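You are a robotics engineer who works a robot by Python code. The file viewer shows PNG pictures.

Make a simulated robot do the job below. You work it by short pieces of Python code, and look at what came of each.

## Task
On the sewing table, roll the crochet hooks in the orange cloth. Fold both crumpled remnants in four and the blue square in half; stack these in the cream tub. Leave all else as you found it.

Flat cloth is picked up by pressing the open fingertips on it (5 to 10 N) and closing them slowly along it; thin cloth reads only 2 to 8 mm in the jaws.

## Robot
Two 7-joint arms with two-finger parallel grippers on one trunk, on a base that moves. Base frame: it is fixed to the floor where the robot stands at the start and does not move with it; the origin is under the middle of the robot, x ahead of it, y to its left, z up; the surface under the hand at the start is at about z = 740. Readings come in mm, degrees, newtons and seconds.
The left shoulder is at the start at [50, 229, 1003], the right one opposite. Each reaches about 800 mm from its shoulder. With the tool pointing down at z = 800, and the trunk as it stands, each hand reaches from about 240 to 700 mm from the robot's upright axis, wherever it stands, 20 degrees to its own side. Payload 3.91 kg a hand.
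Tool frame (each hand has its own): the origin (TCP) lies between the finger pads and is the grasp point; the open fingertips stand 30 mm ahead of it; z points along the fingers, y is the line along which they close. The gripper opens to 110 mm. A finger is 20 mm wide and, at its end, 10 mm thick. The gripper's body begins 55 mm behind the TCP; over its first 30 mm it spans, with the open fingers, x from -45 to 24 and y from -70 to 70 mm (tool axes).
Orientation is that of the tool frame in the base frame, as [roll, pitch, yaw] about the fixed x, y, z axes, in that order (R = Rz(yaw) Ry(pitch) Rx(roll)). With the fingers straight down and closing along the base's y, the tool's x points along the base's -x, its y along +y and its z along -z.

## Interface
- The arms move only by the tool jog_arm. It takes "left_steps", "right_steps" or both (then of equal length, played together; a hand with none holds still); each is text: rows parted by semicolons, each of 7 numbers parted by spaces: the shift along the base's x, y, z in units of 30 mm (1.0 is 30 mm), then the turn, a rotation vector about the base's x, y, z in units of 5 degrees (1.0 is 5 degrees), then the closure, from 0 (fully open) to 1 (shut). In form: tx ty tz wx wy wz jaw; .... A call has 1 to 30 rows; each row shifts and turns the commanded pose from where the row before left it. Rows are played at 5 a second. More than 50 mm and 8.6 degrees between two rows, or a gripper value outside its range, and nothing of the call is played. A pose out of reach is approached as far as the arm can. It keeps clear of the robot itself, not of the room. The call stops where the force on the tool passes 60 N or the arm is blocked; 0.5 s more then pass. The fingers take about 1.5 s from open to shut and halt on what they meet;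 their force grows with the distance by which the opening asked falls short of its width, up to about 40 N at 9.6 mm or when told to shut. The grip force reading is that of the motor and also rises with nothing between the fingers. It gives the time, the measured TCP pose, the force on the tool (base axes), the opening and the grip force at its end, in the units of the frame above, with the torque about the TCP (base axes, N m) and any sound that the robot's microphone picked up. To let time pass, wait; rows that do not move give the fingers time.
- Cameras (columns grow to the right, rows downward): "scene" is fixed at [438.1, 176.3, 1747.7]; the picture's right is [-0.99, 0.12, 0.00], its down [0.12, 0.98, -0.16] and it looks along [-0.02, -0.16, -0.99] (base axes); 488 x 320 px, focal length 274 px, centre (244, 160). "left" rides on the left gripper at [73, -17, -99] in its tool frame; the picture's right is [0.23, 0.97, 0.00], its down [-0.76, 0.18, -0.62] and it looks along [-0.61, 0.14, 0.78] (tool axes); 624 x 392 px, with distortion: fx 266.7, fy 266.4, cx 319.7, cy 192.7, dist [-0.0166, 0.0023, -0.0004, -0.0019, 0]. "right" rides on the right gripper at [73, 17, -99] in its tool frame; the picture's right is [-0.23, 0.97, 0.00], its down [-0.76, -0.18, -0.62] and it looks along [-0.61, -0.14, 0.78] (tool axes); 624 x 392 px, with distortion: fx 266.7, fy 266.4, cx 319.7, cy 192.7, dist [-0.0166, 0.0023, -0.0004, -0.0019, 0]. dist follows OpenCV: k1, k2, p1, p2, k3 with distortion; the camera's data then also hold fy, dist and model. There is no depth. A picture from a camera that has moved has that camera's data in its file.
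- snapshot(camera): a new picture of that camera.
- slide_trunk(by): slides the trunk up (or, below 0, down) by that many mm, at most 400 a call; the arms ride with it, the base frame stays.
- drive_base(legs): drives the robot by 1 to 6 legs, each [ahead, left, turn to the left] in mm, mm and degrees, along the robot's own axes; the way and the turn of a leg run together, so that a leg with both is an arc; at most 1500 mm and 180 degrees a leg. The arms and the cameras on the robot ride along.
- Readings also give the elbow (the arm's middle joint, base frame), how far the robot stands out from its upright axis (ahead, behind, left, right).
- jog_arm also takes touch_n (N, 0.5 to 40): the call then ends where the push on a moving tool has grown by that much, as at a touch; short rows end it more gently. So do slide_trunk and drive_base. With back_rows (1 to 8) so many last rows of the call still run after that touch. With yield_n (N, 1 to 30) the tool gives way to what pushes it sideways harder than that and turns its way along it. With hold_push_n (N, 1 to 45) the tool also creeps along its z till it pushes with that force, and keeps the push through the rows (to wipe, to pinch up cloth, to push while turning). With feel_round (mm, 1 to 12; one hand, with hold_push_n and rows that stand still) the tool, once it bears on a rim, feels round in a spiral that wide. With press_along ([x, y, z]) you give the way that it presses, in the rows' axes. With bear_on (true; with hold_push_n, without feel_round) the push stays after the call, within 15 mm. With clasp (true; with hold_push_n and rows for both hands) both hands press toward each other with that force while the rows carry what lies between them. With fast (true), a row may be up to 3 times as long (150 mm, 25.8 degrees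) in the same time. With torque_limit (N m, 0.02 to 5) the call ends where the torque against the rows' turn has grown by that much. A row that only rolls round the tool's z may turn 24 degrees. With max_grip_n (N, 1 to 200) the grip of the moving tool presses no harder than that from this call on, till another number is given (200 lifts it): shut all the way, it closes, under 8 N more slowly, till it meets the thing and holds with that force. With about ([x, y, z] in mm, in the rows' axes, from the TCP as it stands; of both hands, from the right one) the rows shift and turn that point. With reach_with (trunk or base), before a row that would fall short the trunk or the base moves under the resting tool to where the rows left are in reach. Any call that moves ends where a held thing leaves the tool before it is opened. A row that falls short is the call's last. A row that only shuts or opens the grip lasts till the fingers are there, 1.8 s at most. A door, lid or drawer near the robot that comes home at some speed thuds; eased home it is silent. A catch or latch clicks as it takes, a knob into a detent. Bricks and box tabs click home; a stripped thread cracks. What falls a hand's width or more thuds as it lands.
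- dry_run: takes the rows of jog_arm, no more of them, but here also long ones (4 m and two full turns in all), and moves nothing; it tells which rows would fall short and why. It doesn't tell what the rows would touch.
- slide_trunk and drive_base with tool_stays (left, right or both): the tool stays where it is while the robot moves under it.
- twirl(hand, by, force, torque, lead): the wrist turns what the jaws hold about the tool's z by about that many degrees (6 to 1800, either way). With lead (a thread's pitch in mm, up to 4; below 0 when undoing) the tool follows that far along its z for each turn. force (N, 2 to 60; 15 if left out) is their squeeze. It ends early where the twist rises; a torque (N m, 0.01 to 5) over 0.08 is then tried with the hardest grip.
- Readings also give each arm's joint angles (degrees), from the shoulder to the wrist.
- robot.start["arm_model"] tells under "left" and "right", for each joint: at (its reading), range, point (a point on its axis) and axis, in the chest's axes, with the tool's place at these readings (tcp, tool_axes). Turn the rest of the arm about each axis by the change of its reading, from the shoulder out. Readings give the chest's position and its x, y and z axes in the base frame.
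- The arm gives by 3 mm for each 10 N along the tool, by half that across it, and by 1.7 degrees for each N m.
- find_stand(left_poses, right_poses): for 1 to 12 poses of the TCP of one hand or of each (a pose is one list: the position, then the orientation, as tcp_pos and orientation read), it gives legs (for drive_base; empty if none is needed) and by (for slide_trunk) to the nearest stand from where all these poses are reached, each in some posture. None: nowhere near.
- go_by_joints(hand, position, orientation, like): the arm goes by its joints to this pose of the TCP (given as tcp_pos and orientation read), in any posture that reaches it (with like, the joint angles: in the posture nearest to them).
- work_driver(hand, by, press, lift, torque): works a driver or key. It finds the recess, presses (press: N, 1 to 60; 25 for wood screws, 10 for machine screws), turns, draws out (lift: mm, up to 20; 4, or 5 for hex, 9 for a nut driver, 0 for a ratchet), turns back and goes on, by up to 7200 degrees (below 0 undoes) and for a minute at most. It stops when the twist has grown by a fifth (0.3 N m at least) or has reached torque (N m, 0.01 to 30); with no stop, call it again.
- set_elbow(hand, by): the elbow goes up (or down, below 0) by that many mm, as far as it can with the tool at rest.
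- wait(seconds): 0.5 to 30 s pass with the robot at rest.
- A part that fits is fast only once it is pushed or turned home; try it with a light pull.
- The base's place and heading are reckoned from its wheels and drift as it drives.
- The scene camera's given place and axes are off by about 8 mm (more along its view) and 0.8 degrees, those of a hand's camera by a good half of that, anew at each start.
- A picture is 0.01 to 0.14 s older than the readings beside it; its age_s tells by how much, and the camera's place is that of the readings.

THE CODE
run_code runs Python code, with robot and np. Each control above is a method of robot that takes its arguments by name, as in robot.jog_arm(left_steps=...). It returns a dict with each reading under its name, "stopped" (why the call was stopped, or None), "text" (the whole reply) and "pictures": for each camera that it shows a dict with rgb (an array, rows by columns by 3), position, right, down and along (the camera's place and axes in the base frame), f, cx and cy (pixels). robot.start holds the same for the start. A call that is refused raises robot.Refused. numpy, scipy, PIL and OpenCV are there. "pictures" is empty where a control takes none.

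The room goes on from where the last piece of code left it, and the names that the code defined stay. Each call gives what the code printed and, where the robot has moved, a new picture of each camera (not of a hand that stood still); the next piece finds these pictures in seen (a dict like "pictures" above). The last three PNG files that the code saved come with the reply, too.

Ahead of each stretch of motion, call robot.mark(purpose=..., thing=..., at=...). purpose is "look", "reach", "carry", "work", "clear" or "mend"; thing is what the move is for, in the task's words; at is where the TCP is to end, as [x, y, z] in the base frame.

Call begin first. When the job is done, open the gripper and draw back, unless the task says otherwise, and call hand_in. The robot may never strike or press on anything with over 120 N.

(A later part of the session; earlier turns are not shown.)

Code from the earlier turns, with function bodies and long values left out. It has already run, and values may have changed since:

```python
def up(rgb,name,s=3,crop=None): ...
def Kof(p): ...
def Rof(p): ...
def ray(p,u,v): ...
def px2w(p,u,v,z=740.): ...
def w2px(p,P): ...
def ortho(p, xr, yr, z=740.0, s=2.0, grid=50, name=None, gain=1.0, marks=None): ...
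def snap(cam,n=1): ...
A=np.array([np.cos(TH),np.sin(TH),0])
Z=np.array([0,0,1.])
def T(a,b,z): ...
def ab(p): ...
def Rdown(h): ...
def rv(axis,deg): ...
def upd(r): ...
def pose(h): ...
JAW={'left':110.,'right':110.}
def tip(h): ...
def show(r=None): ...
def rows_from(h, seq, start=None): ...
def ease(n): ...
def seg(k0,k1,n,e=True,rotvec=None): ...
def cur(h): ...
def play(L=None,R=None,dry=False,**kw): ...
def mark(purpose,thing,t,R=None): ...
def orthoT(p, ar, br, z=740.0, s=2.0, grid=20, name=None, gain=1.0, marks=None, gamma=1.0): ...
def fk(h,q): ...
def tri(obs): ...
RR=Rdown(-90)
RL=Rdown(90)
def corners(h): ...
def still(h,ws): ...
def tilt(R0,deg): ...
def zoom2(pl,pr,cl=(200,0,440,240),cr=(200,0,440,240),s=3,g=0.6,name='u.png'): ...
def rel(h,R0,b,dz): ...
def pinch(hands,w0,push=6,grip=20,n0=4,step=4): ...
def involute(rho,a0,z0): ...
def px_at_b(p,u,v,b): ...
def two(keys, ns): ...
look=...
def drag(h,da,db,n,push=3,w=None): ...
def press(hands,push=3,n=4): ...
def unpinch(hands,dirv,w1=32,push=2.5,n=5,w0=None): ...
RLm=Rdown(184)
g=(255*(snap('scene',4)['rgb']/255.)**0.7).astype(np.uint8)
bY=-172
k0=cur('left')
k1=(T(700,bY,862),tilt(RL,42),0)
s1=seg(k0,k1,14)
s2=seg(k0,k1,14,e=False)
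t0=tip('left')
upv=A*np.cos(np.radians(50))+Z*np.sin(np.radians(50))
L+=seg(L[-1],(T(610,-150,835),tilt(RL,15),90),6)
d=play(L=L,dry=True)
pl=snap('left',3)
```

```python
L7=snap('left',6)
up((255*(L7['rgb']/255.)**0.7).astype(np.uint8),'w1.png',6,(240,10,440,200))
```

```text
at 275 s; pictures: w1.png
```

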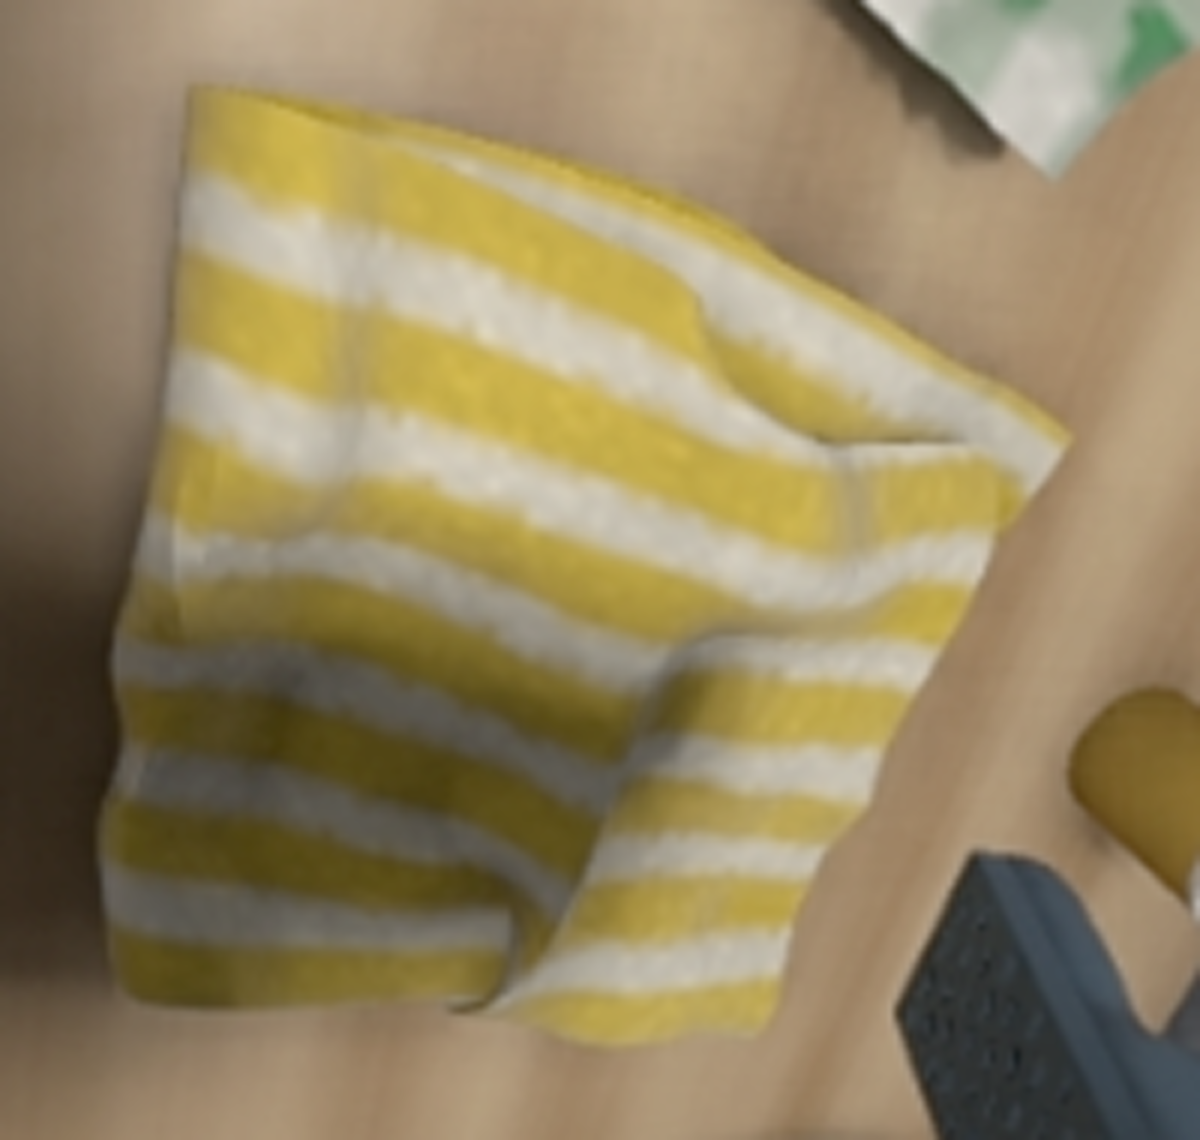

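```python
mark('reach','green remnant',T(640,80,835))
r=upd(robot.drive_base(legs=[[32,75,15.4]])); show(r); print(r['text'][-420:])
pl,pr,ps=snap('left',3),snap('right',3),snap('scene',4)
orthoT(pl,(520,780),(-140,130),z=742,s=4,gamma=0.8,name='w1.png')
orthoT(pr,(520,780),(-200,70),z=738,s=4,gamma=0.8,name='w2.png');
```

```text
left tip(a,b,z) [669.6  87.9 834.6] zdir [ 0.25  0.07 -0.97] xdir [-0.26  0.96  0.01] w 89.6 gf 0.1 F [0.1, -1.0, 0.2] q [98, 0, -97, 48, 88, -84, -27]
right tip(a,b,z) [ 554.6 -136.2  813.7] zdir [-0.01 -0.   -1.  ] xdir [ 0.27 -0.96  0.  ] w 59.7 gf 0.0 F [-0.3, 0.3, -0.3] q [106, 39, -108, 88, -77, 84, 121]
t 276.3 chest [21.2, 77.8, 999.4] base [17.0, 74.2, 15.2]
[-0.04, -0.04, 0.0]
right_gripper_width: 59.7
right_grasp_force: 0.0
right_joint angles: [106.2, 39.0, -107.6, 88.1, -77.0, 83.8, 121.1]
right_elbow: [415.1, -238.1, 1063.9]
trunk travel left (down, up): [-219.0, 284.0]
robot x, y, heading: [17.0, 74.2, 15.2]
stands out: [680.0, 300.0, 300.0, 480.0]
chest position: [21.2, 77.8, 999.4]
chest axes: [[0.9635, 0.2678, 0.0], [-0.2678, 0.9635, -0.0001], [0.0, 0.0001, 1.0]]
at 276 s; pictures: scene, right, left, w1.png, w2.png
```

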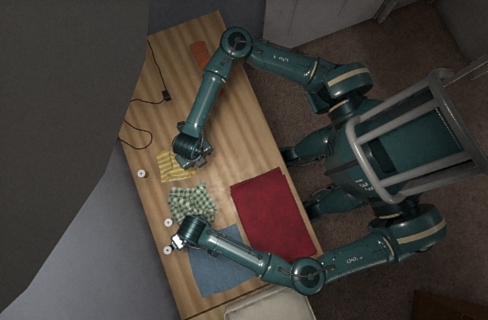

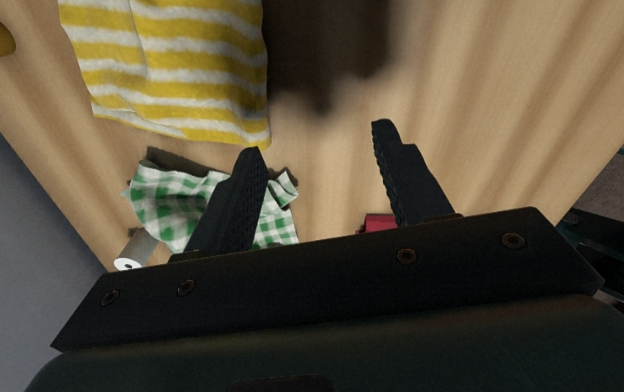

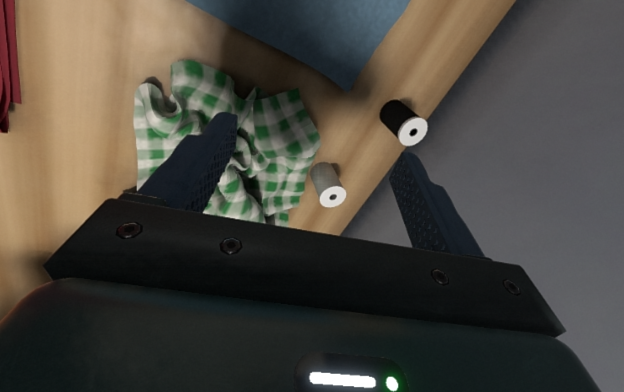

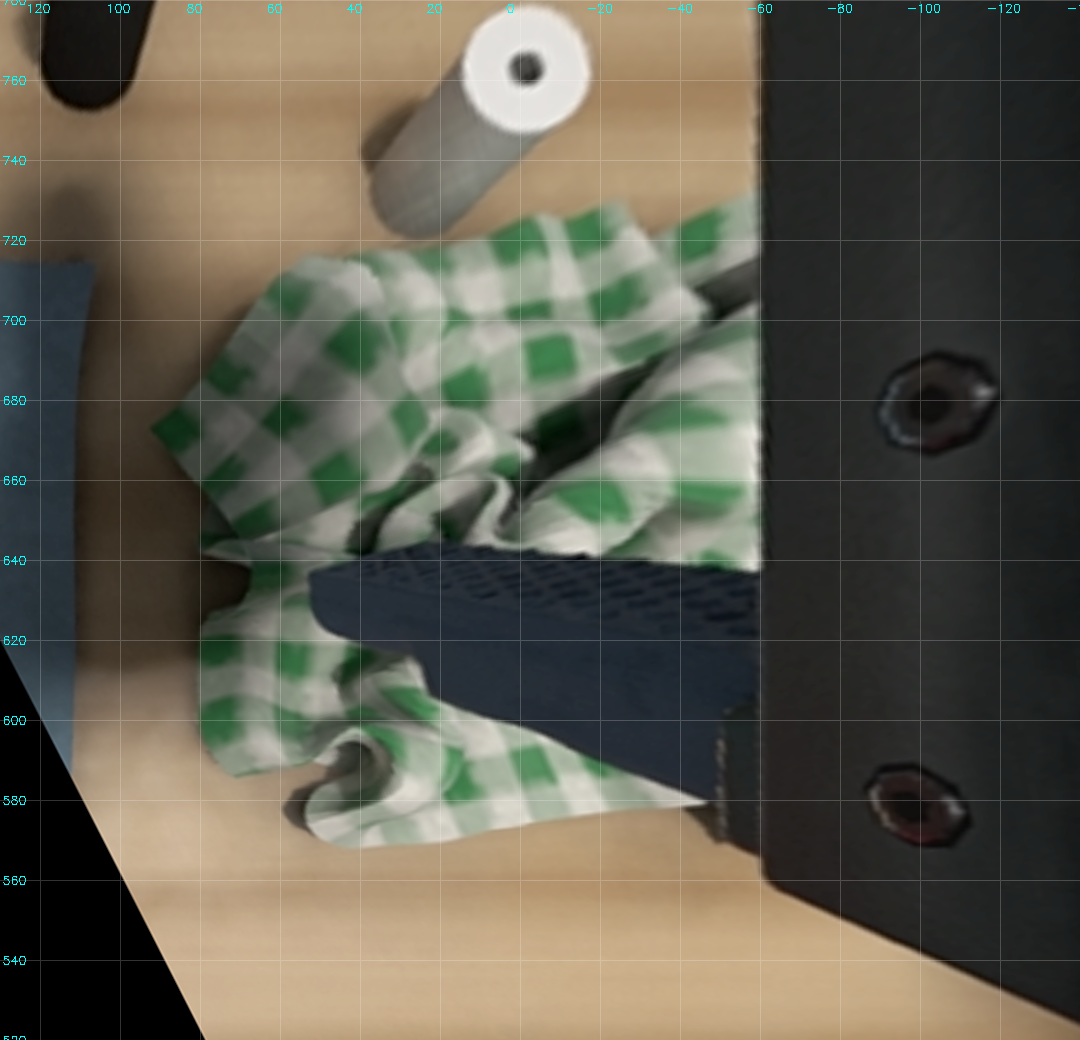

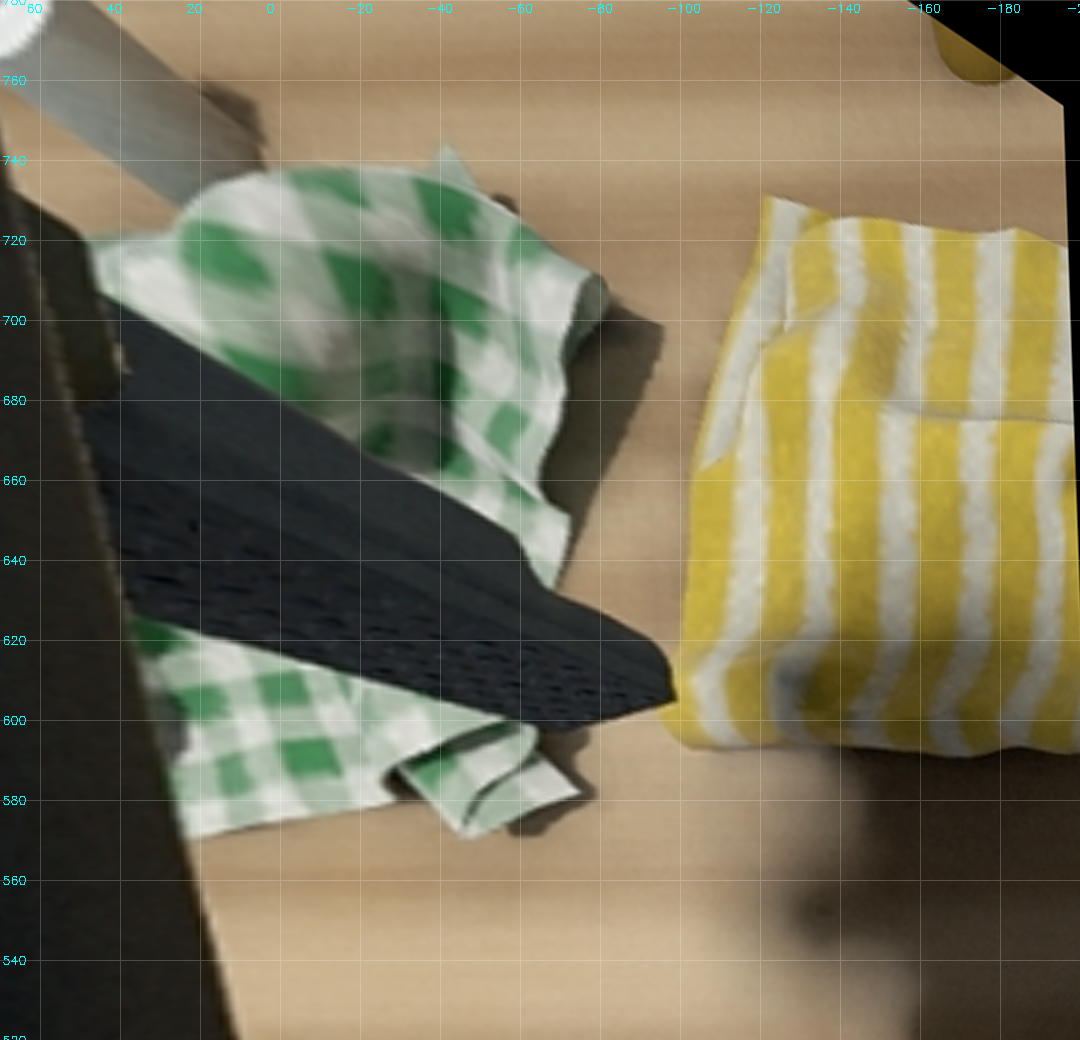

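```python
mark('reach','near corners of the green remnant',T(590,60,740))
L,R=two([((T(590,45,800),RL,80),(T(570,-85,795),RR,80))],[(6,True)])
d=play(L=L,R=R,dry=True)
r=play(L=L,R=R); show()
L8,R8=snap('left',4),snap('right',4)
orthoT(L8,(540,740),(-60,140),z=742,s=5,gamma=0.7,name='w1.png')
orthoT(R8,(540,740),(-160,40),z=738,s=5,gamma=0.7,name='w2.png');
```

```text
every row is in reach
left tip(a,b,z) [589.9  45.2 800.1] zdir [-0.    0.01 -1.  ] xdir [-0.    1.    0.01] w 79.5 gf 0.1 F [0.4, -0.1, 0.2] q [94, -1, -92, 54, 94, -90, -35]
right tip(a,b,z) [570.4 -84.8 794.5] zdir [-0. -0. -1.] xdir [-0. -1.  0.] w 80.9 gf 0.0 F [-0.2, 0.4, -0.2] q [104, 30, -108, 83, -77, 81, 140]
t 278.1 chest [21.4, 78.1, 999.4] base [17.0, 74.6, 15.3]
at 278 s; pictures: scene, right, left, w1.png, w2.png
```

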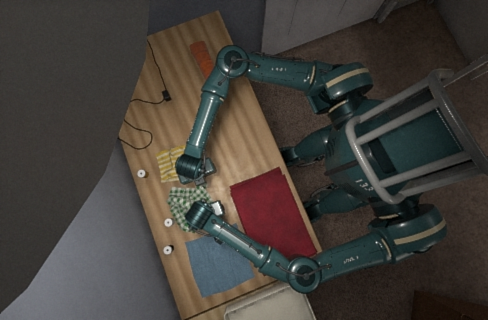

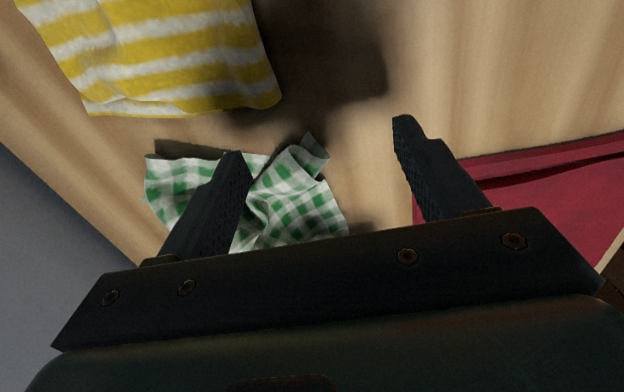

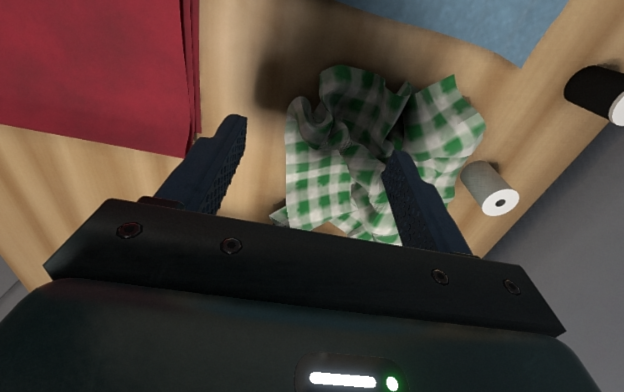

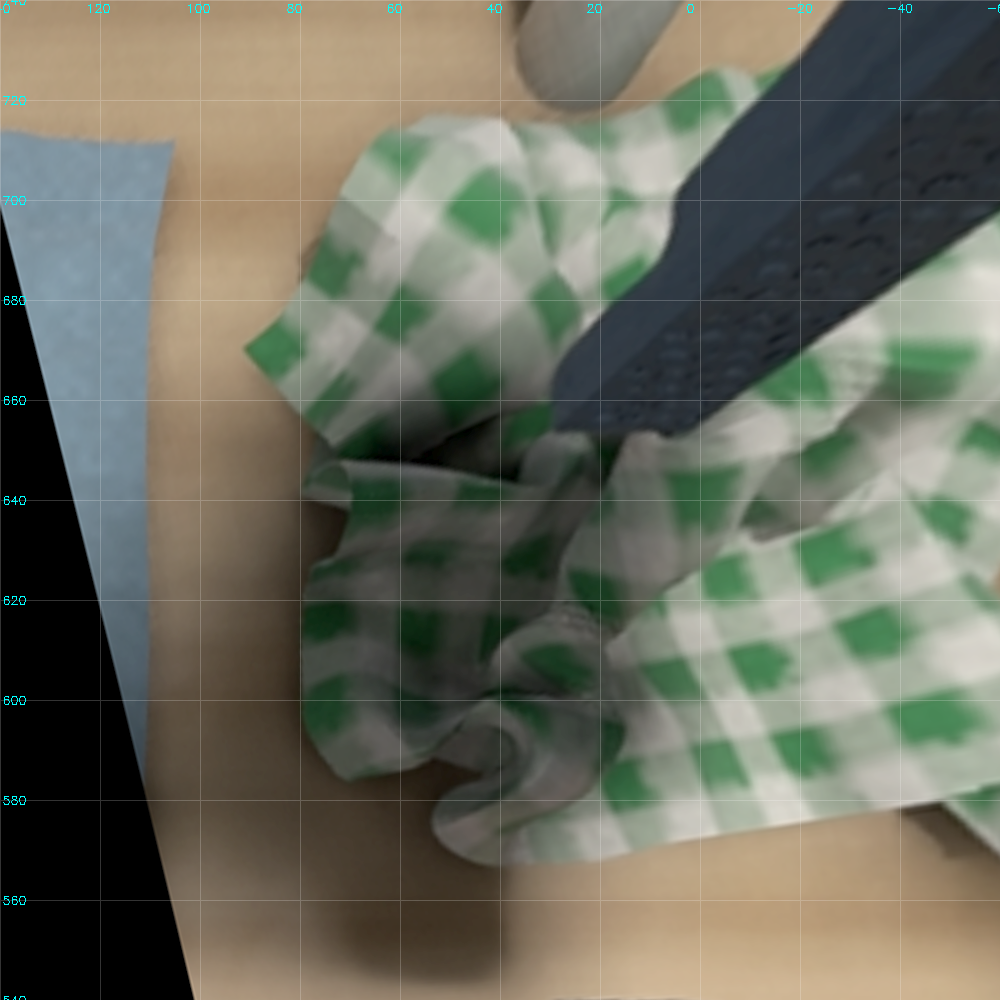

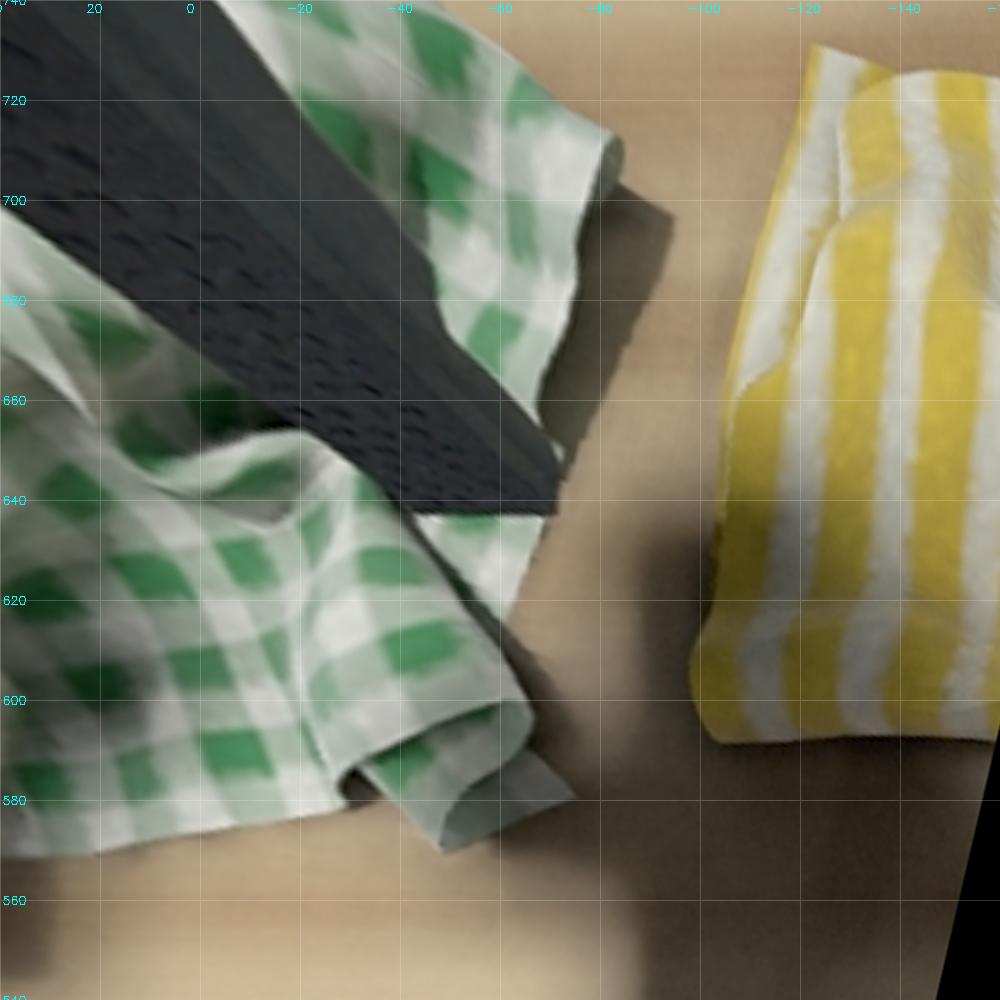

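```python
l1=(T(606,66,770),RL,32); l2=(T(606,66,744),RL,32)
r1=(T(572,-80,772),RR,0); r2=(T(577,-73,742),RR,0)
L,R=two([(l1,r1),(l2,r2)],[(7,True),(3,True)])
d=play(L=L,R=R,dry=True)
if 'every row' in d['text']:
    r=play(L=L,R=R); r=press(['left','right'],6,5); show(r)
    zoom2(snap('left'),snap('right'),(220,40,440,240),(200,40,420,240),s=3.5,g=0.7,name='w1.png')
```

```text
every row is in reach
left tip(a,b,z) [606.   66.5 738.5] zdir [-0. -0. -1.] xdir [-0.  1. -0.] w 30.4 gf 0.1 F [0.5, 0.3, 5.5] q [88, 0, -96, 51, 92, -84, -40]
right tip(a,b,z) [576.5 -72.4 736.6] zdir [ 0.01  0.01 -1.  ] xdir [ 0.01 -1.   -0.01] w 0.0 gf 16.6 F [-1.3, -1.5, 7.5] q [97, 28, -110, 80, -80, 75, 140]
t 282.0 chest [20.5, 77.7, 999.6] base [17.0, 74.5, 15.3]
at 282 s; pictures: scene, right, left, w1.png
```

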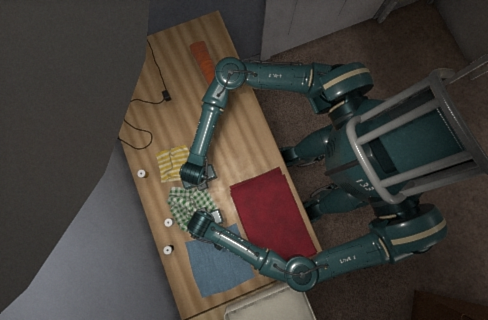

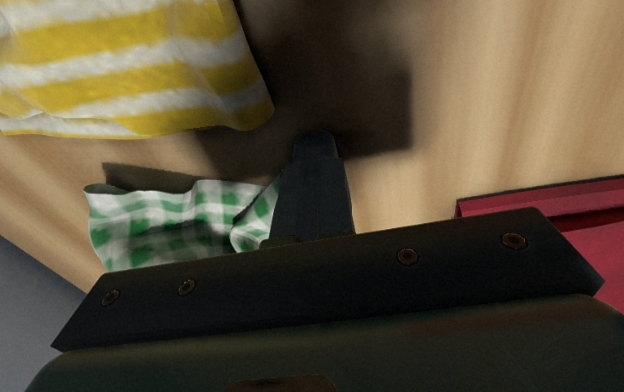

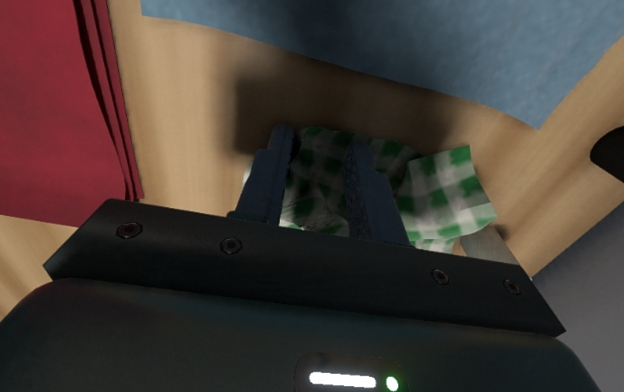

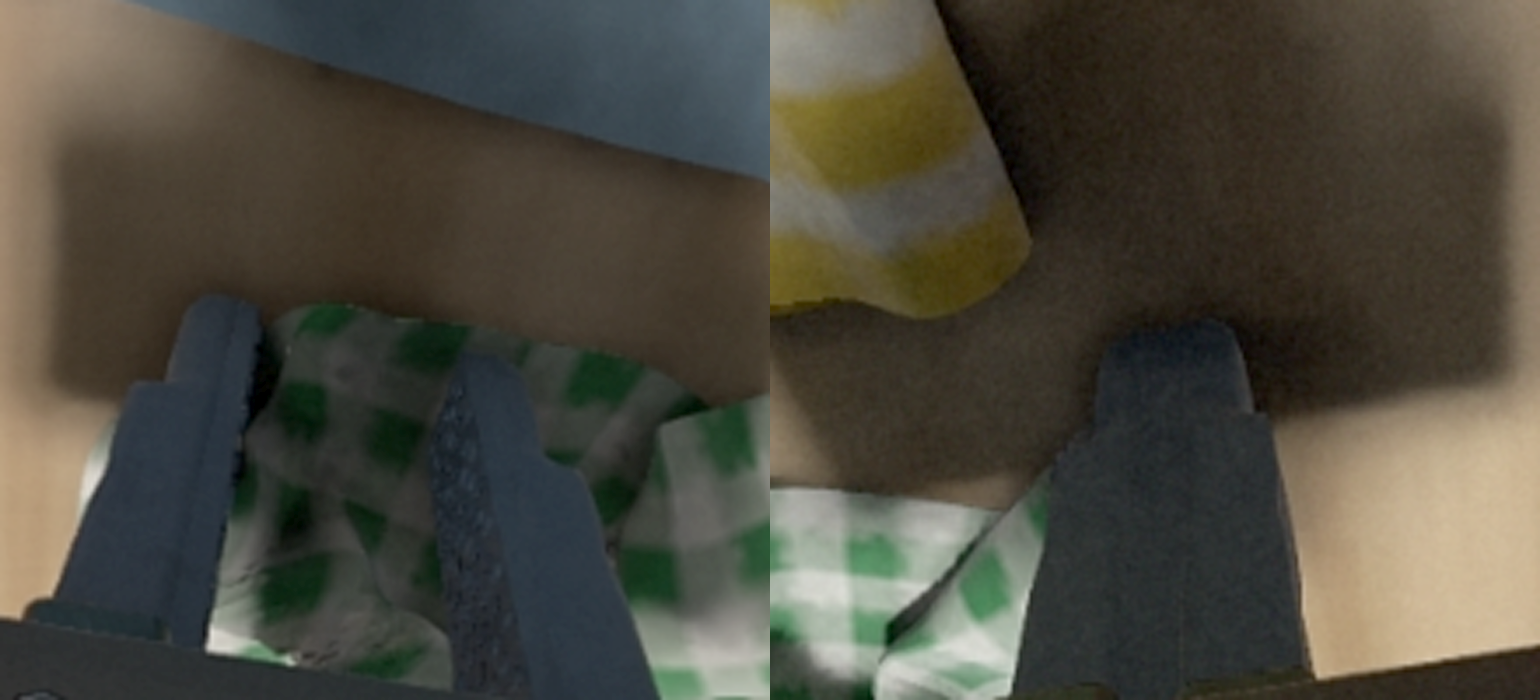

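```python
mark('work','spread the green remnant',T(520,-128,738))
ws=[27,23,19,15,11,0,0,0,0,0]
dv=T(-56,-56,0)/10/30
rs='; '.join('%.4f %.4f 0 0 0 0 1'%(dv[0],dv[1]) for i in range(10))
r=upd(robot.jog_arm(left_steps=still('left',ws),right_steps=rs,hold_push_n=6,max_grip_n=25)); JAW['left']=0; show(r)
orthoT(snap('scene',4),(460,780),(-200,140),z=742,s=3,name='s.png',gamma=0.8);
```

```text
left tip(a,b,z) [606.4  65.7 738.8] zdir [ 0.   -0.01 -1.  ] xdir [ 0.    1.   -0.01] w 2.0 gf 24.6 F [0.0, -0.2, 5.4] q [88, 1, -95, 51, 92, -84, -40]
right tip(a,b,z) [ 521.6 -127.5  736.6] zdir [ 0.01  0.01 -1.  ] xdir [ 0.01 -1.   -0.01] w 0.0 gf 16.9 F [0.4, 1.5, 5.5] q [100, 42, -112, 98, -84, 74, 144]
t 284.5 chest [20.8, 77.9, 999.3] base [17.0, 74.6, 15.3]
at 285 s; pictures: scene, right, left, s.png
```

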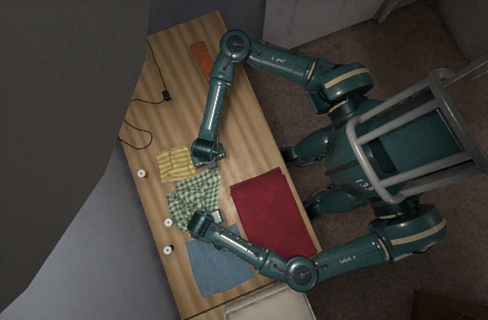

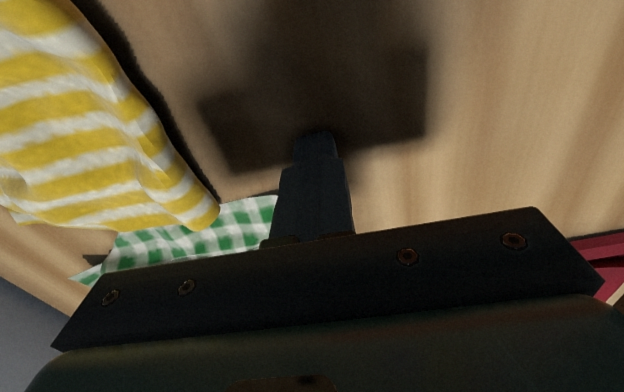

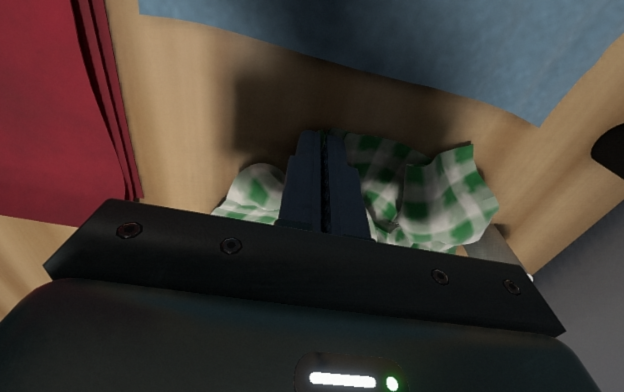

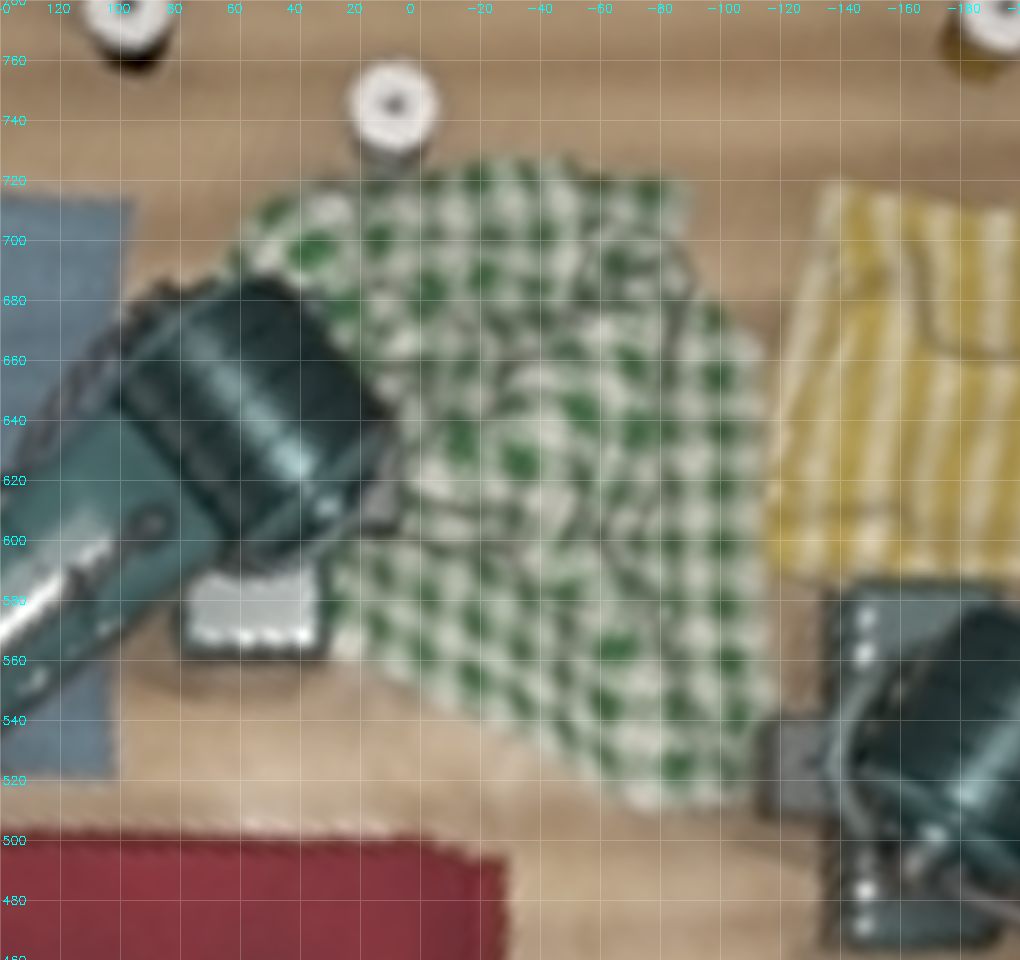

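```python
mark('reach','right near corner of the green remnant',T(538,-110,738))
k0=cur('right'); k1=(k0[0]+15*Z,RR,12); k2=(T(525,-122,775),RR,40)
r=play(R=[k1]+seg(k1,k2,2)+[k2]); show()
pr=snap('right',3)
orthoT(pr,(470,640),(-190,-20),z=733,s=5,gamma=0.7,name='w1.png');
```

```text
left tip(a,b,z) [606.5  65.7 738.8] zdir [-0.   -0.01 -1.  ] xdir [ 0.    1.   -0.01] w 2.0 gf 23.8 F [-0.4, -0.1, 5.7] q [88, 1, -95, 51, 92, -84, -40]
right tip(a,b,z) [ 523.3 -124.3  771.4] zdir [-0.01 -0.   -1.  ] xdir [-0. -1.  0.] w 39.7 gf 0.0 F [-0.5, -0.1, -0.6] q [103, 41, -109, 97, -81, 79, 144]
t 285.9 chest [21.0, 77.8, 999.4] base [17.0, 74.6, 15.3]
at 286 s; pictures: scene, right, w1.png
```

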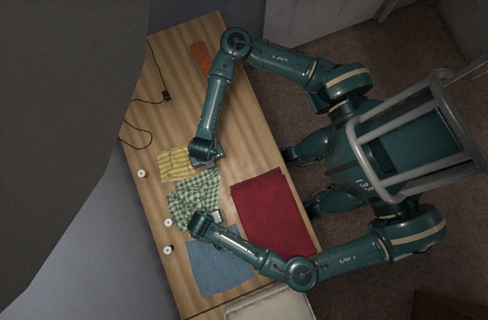

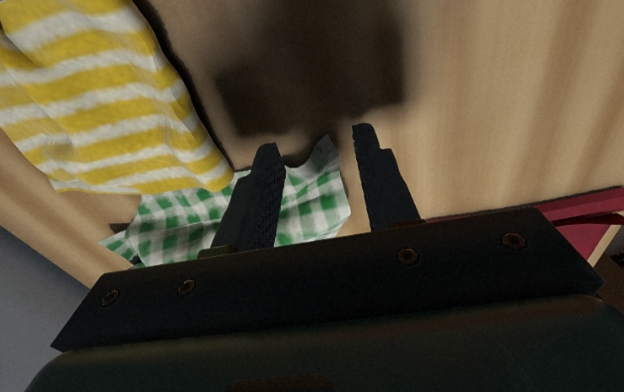

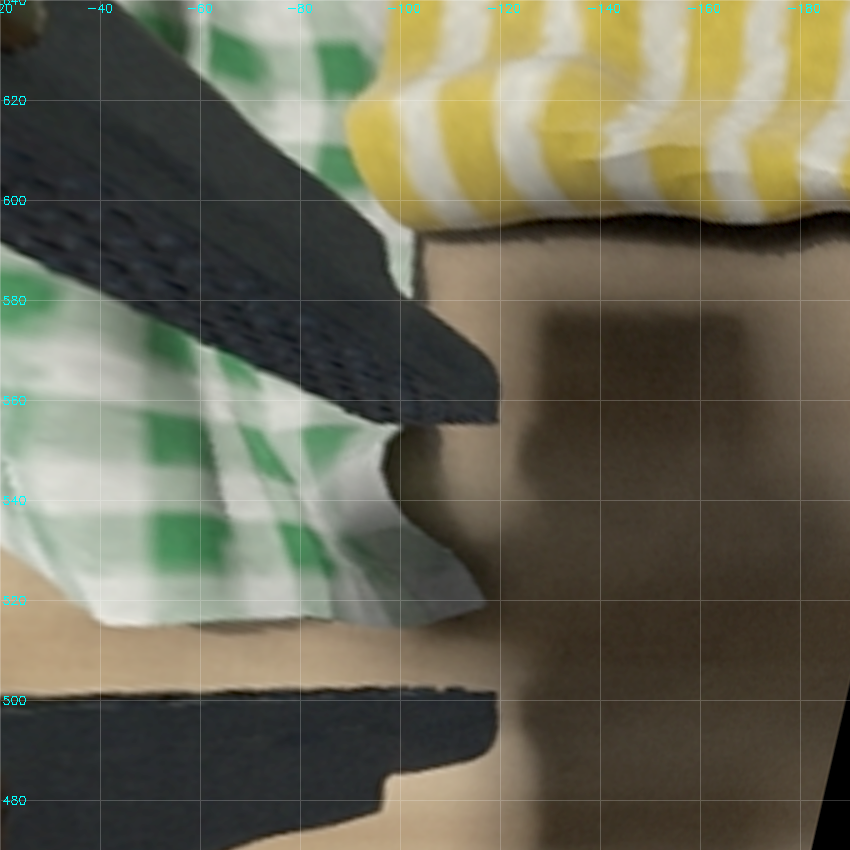

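```python
RRy=Rdown(-82)
r=play(R=seg(cur('right'),(T(538,-96,762),RRy,32),3)+seg((T(538,-96,762),RRy,32),(T(538,-96,744),RRy,32),2))
r=pinch(['right'],32,grip=25)
zoom2(snap('left'),snap('right'),(220,40,440,240),(200,40,420,240),s=3.5,g=0.7,name='w1.png')
```

```text
pressed {'right': 5.5} {'right': array([538.2, -95.7, 736.9])}
left tip(a,b,z) [606.4  65.7 738.8] zdir [ 0.   -0.01 -1.  ] xdir [ 0.    1.   -0.01] w 2.0 gf 24.4 F [0.0, -0.2, 5.3] q [88, 1, -95, 51, 92, -84, -40]
right tip(a,b,z) [538.7 -94.9 736.7] zdir [-0.  0. -1.] xdir [ 0.14 -0.99 -0.  ] w 1.7 gf 40.2 F [-1.2, 0.9, 5.2] q [98, 35, -109, 92, -84, 75, 137]
t 300.7 chest [20.7, 77.8, 999.3] base [17.0, 74.6, 15.3]
at 301 s; pictures: scene, right, w1.png
```

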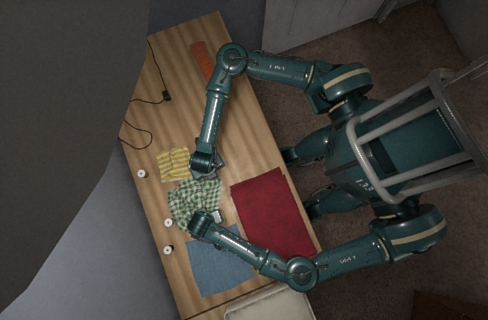

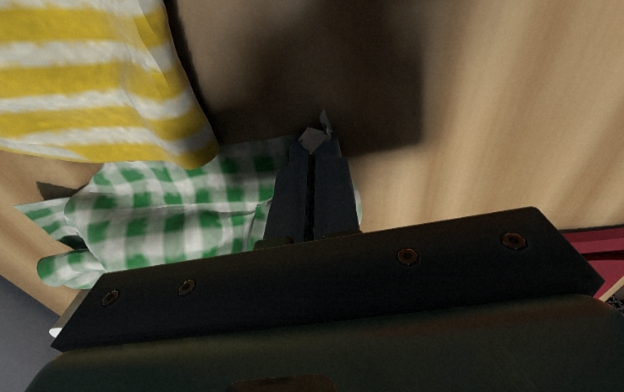

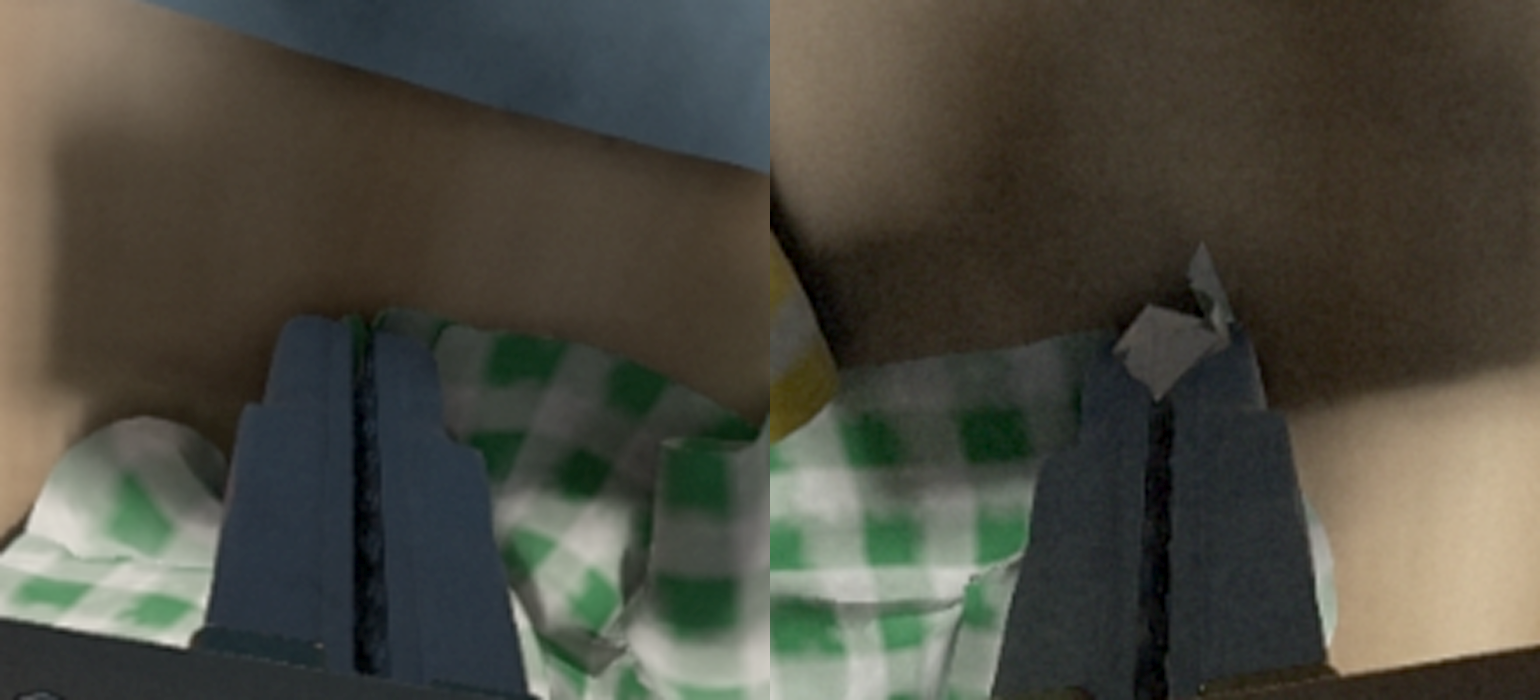

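```python
mark('work','lift and spread the green remnant',T(535,-268,985))
L,R=two([((T(598,62,775),RL,0),(T(540,-100,775),Rdown(-85),0)),
         ((T(565,45,880),tilt(RL,10),0),(T(545,-130,880),tilt(RR,10),0)),
         ((T(550,10,975),tilt(RL,20),0),(T(545,-170,975),tilt(RR,20),0)),
         ((T(535,-78,990),tilt(RL,22),0),(T(535,-268,990),tilt(RR,22),0))],[(2,True),(4,False),(4,False),(5,True)])
d=play(L=L,R=R,dry=True)
if 'every row' in d['text']:
    r=play(L=L,R=R); show()
    g=(255*(snap('scene',4)['rgb']/255.)**0.7).astype(np.uint8); up(g,'s.png',8,(130,60,270,200))
```

```text
every row is in reach
left tip(a,b,z) [534.4 -77.5 986.6] zdir [ 0.37  0.   -0.93] xdir [-0.  1.  0.] w 2.0 gf 24.4 F [0.5, -0.7, 0.2] q [115, -15, -86, 56, 91, -95, -19]
right tip(a,b,z) [ 534.2 -269.   986.7] zdir [ 0.38 -0.01 -0.93] xdir [ 0.   -1.    0.01] w 2.0 gf 24.9 F [-0.2, 0.6, -0.2] q [124, 64, -98, 100, -85, 92, 126]
t 304.1 chest [21.4, 77.9, 999.1] base [17.0, 74.6, 15.3]
at 305 s; pictures: scene, right, left, s.png
```

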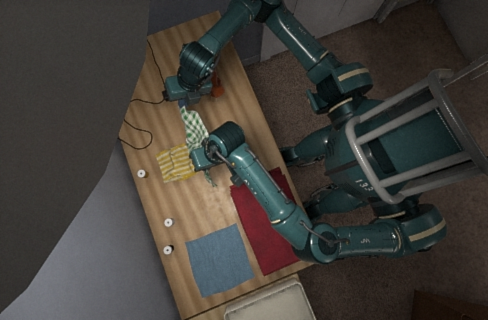

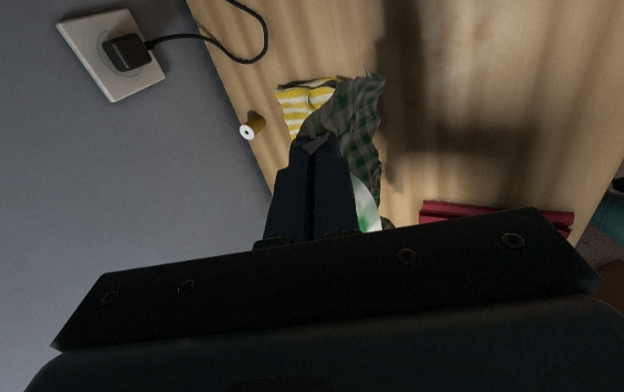

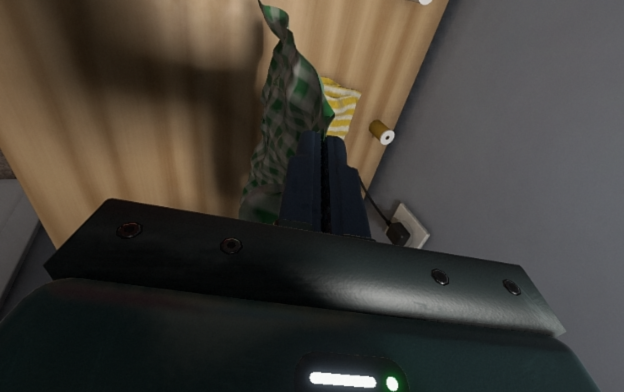

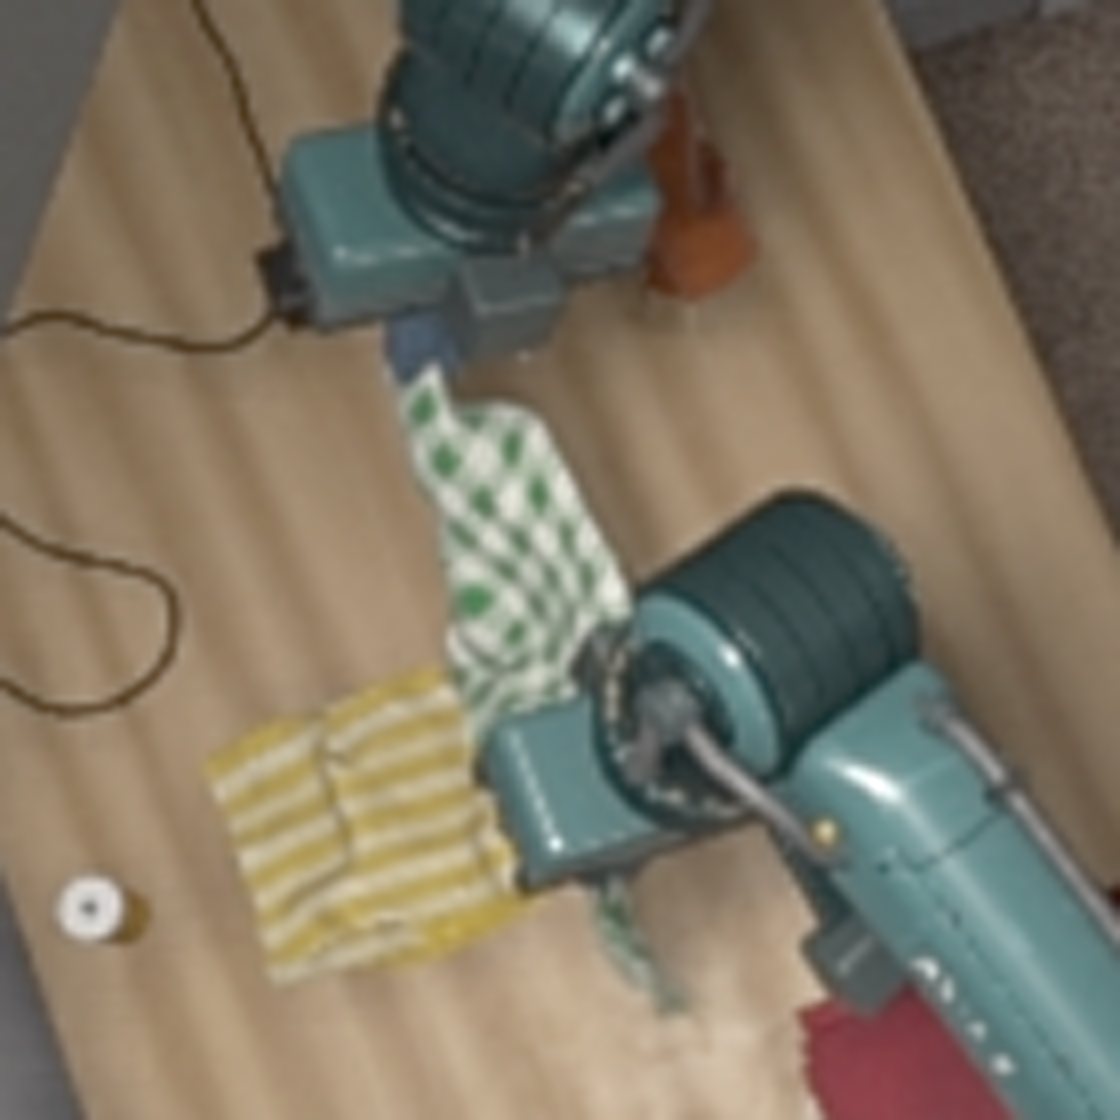

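```python
bl,br=-100,-300
L,R=two([((T(540,bl,985),tilt(RL,24),0),(T(540,br,985),tilt(RR,24),0))],[(4,True)])
r=play(L=L,R=R); show()
```

```text
left tip(a,b,z) [540.4 -99.7 984.6] zdir [ 0.41 -0.   -0.91] xdir [-0.  1. -0.] w 2.0 gf 23.9 F [0.2, -0.7, 0.5] q [116, -20, -86, 50, 89, -93, -20]
right tip(a,b,z) [ 539.8 -299.4  985.9] zdir [ 0.4   0.   -0.92] xdir [-0. -1. -0.] w 2.0 gf 24.1 F [0.0, 0.1, 0.0] q [126, 67, -101, 98, -85, 90, 121]
t 307.0 chest [21.3, 78.1, 998.6] base [17.0, 74.5, 15.3]
at 307 s; pictures: scene, right, left
```

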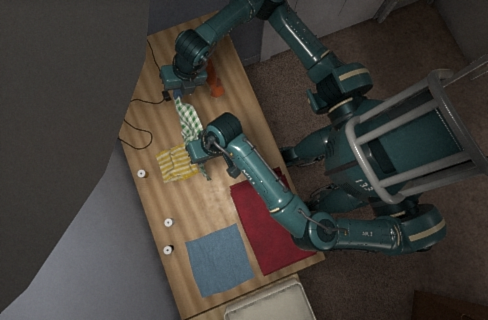

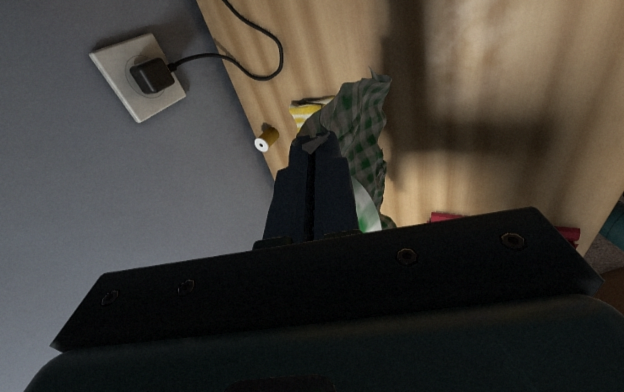

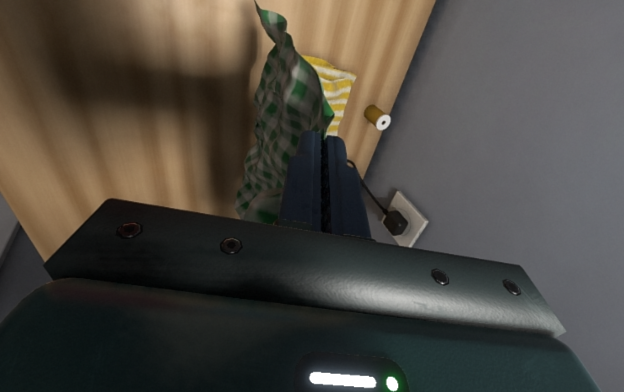

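```python
mark('work','lay the green remnant flat',T(345,-308,790))
bl,br=-96,-308
L,R=two([((T(552,bl,950),tilt(RL,24),0),(T(552,br,950),tilt(RR,24),0)),
         ((T(520,bl,905),tilt(RL,20),0),(T(520,br,905),tilt(RR,20),0)),
         ((T(415,bl,815),tilt(RL,6),0),(T(405,br,815),tilt(RR,6),0)),
         ((T(365,bl,795),tilt(RL,0),0),(T(340,br,790),tilt(RR,0),0))],[(3,True),(3,False),(6,False),(4,True)])
d=play(L=L,R=R,dry=True)
if 'every row' in d['text']:
    r=play(L=L,R=R); show(); look((270,610),(-360,0),2.3)
```

```text
every row is in reach
left tip(a,b,z) [364.8 -96.  795.2] zdir [-0.  0. -1.] xdir [0. 1. 0.] w 2.0 gf 23.9 F [0.2, -0.7, 0.1] q [96, -14, -92, 84, 96, -87, 7]
right tip(a,b,z) [ 339.8 -307.3  789.7] zdir [ 0.  0. -1.] xdir [-0. -1. -0.] w 2.0 gf 24.4 F [-0.2, 0.7, -0.1] q [109, 95, -106, 131, -89, 93, 127]
t 311.3 chest [21.5, 77.7, 998.8] base [17.0, 74.6, 15.3]
at 311 s; pictures: scene, right, left, g.png, s.png
```

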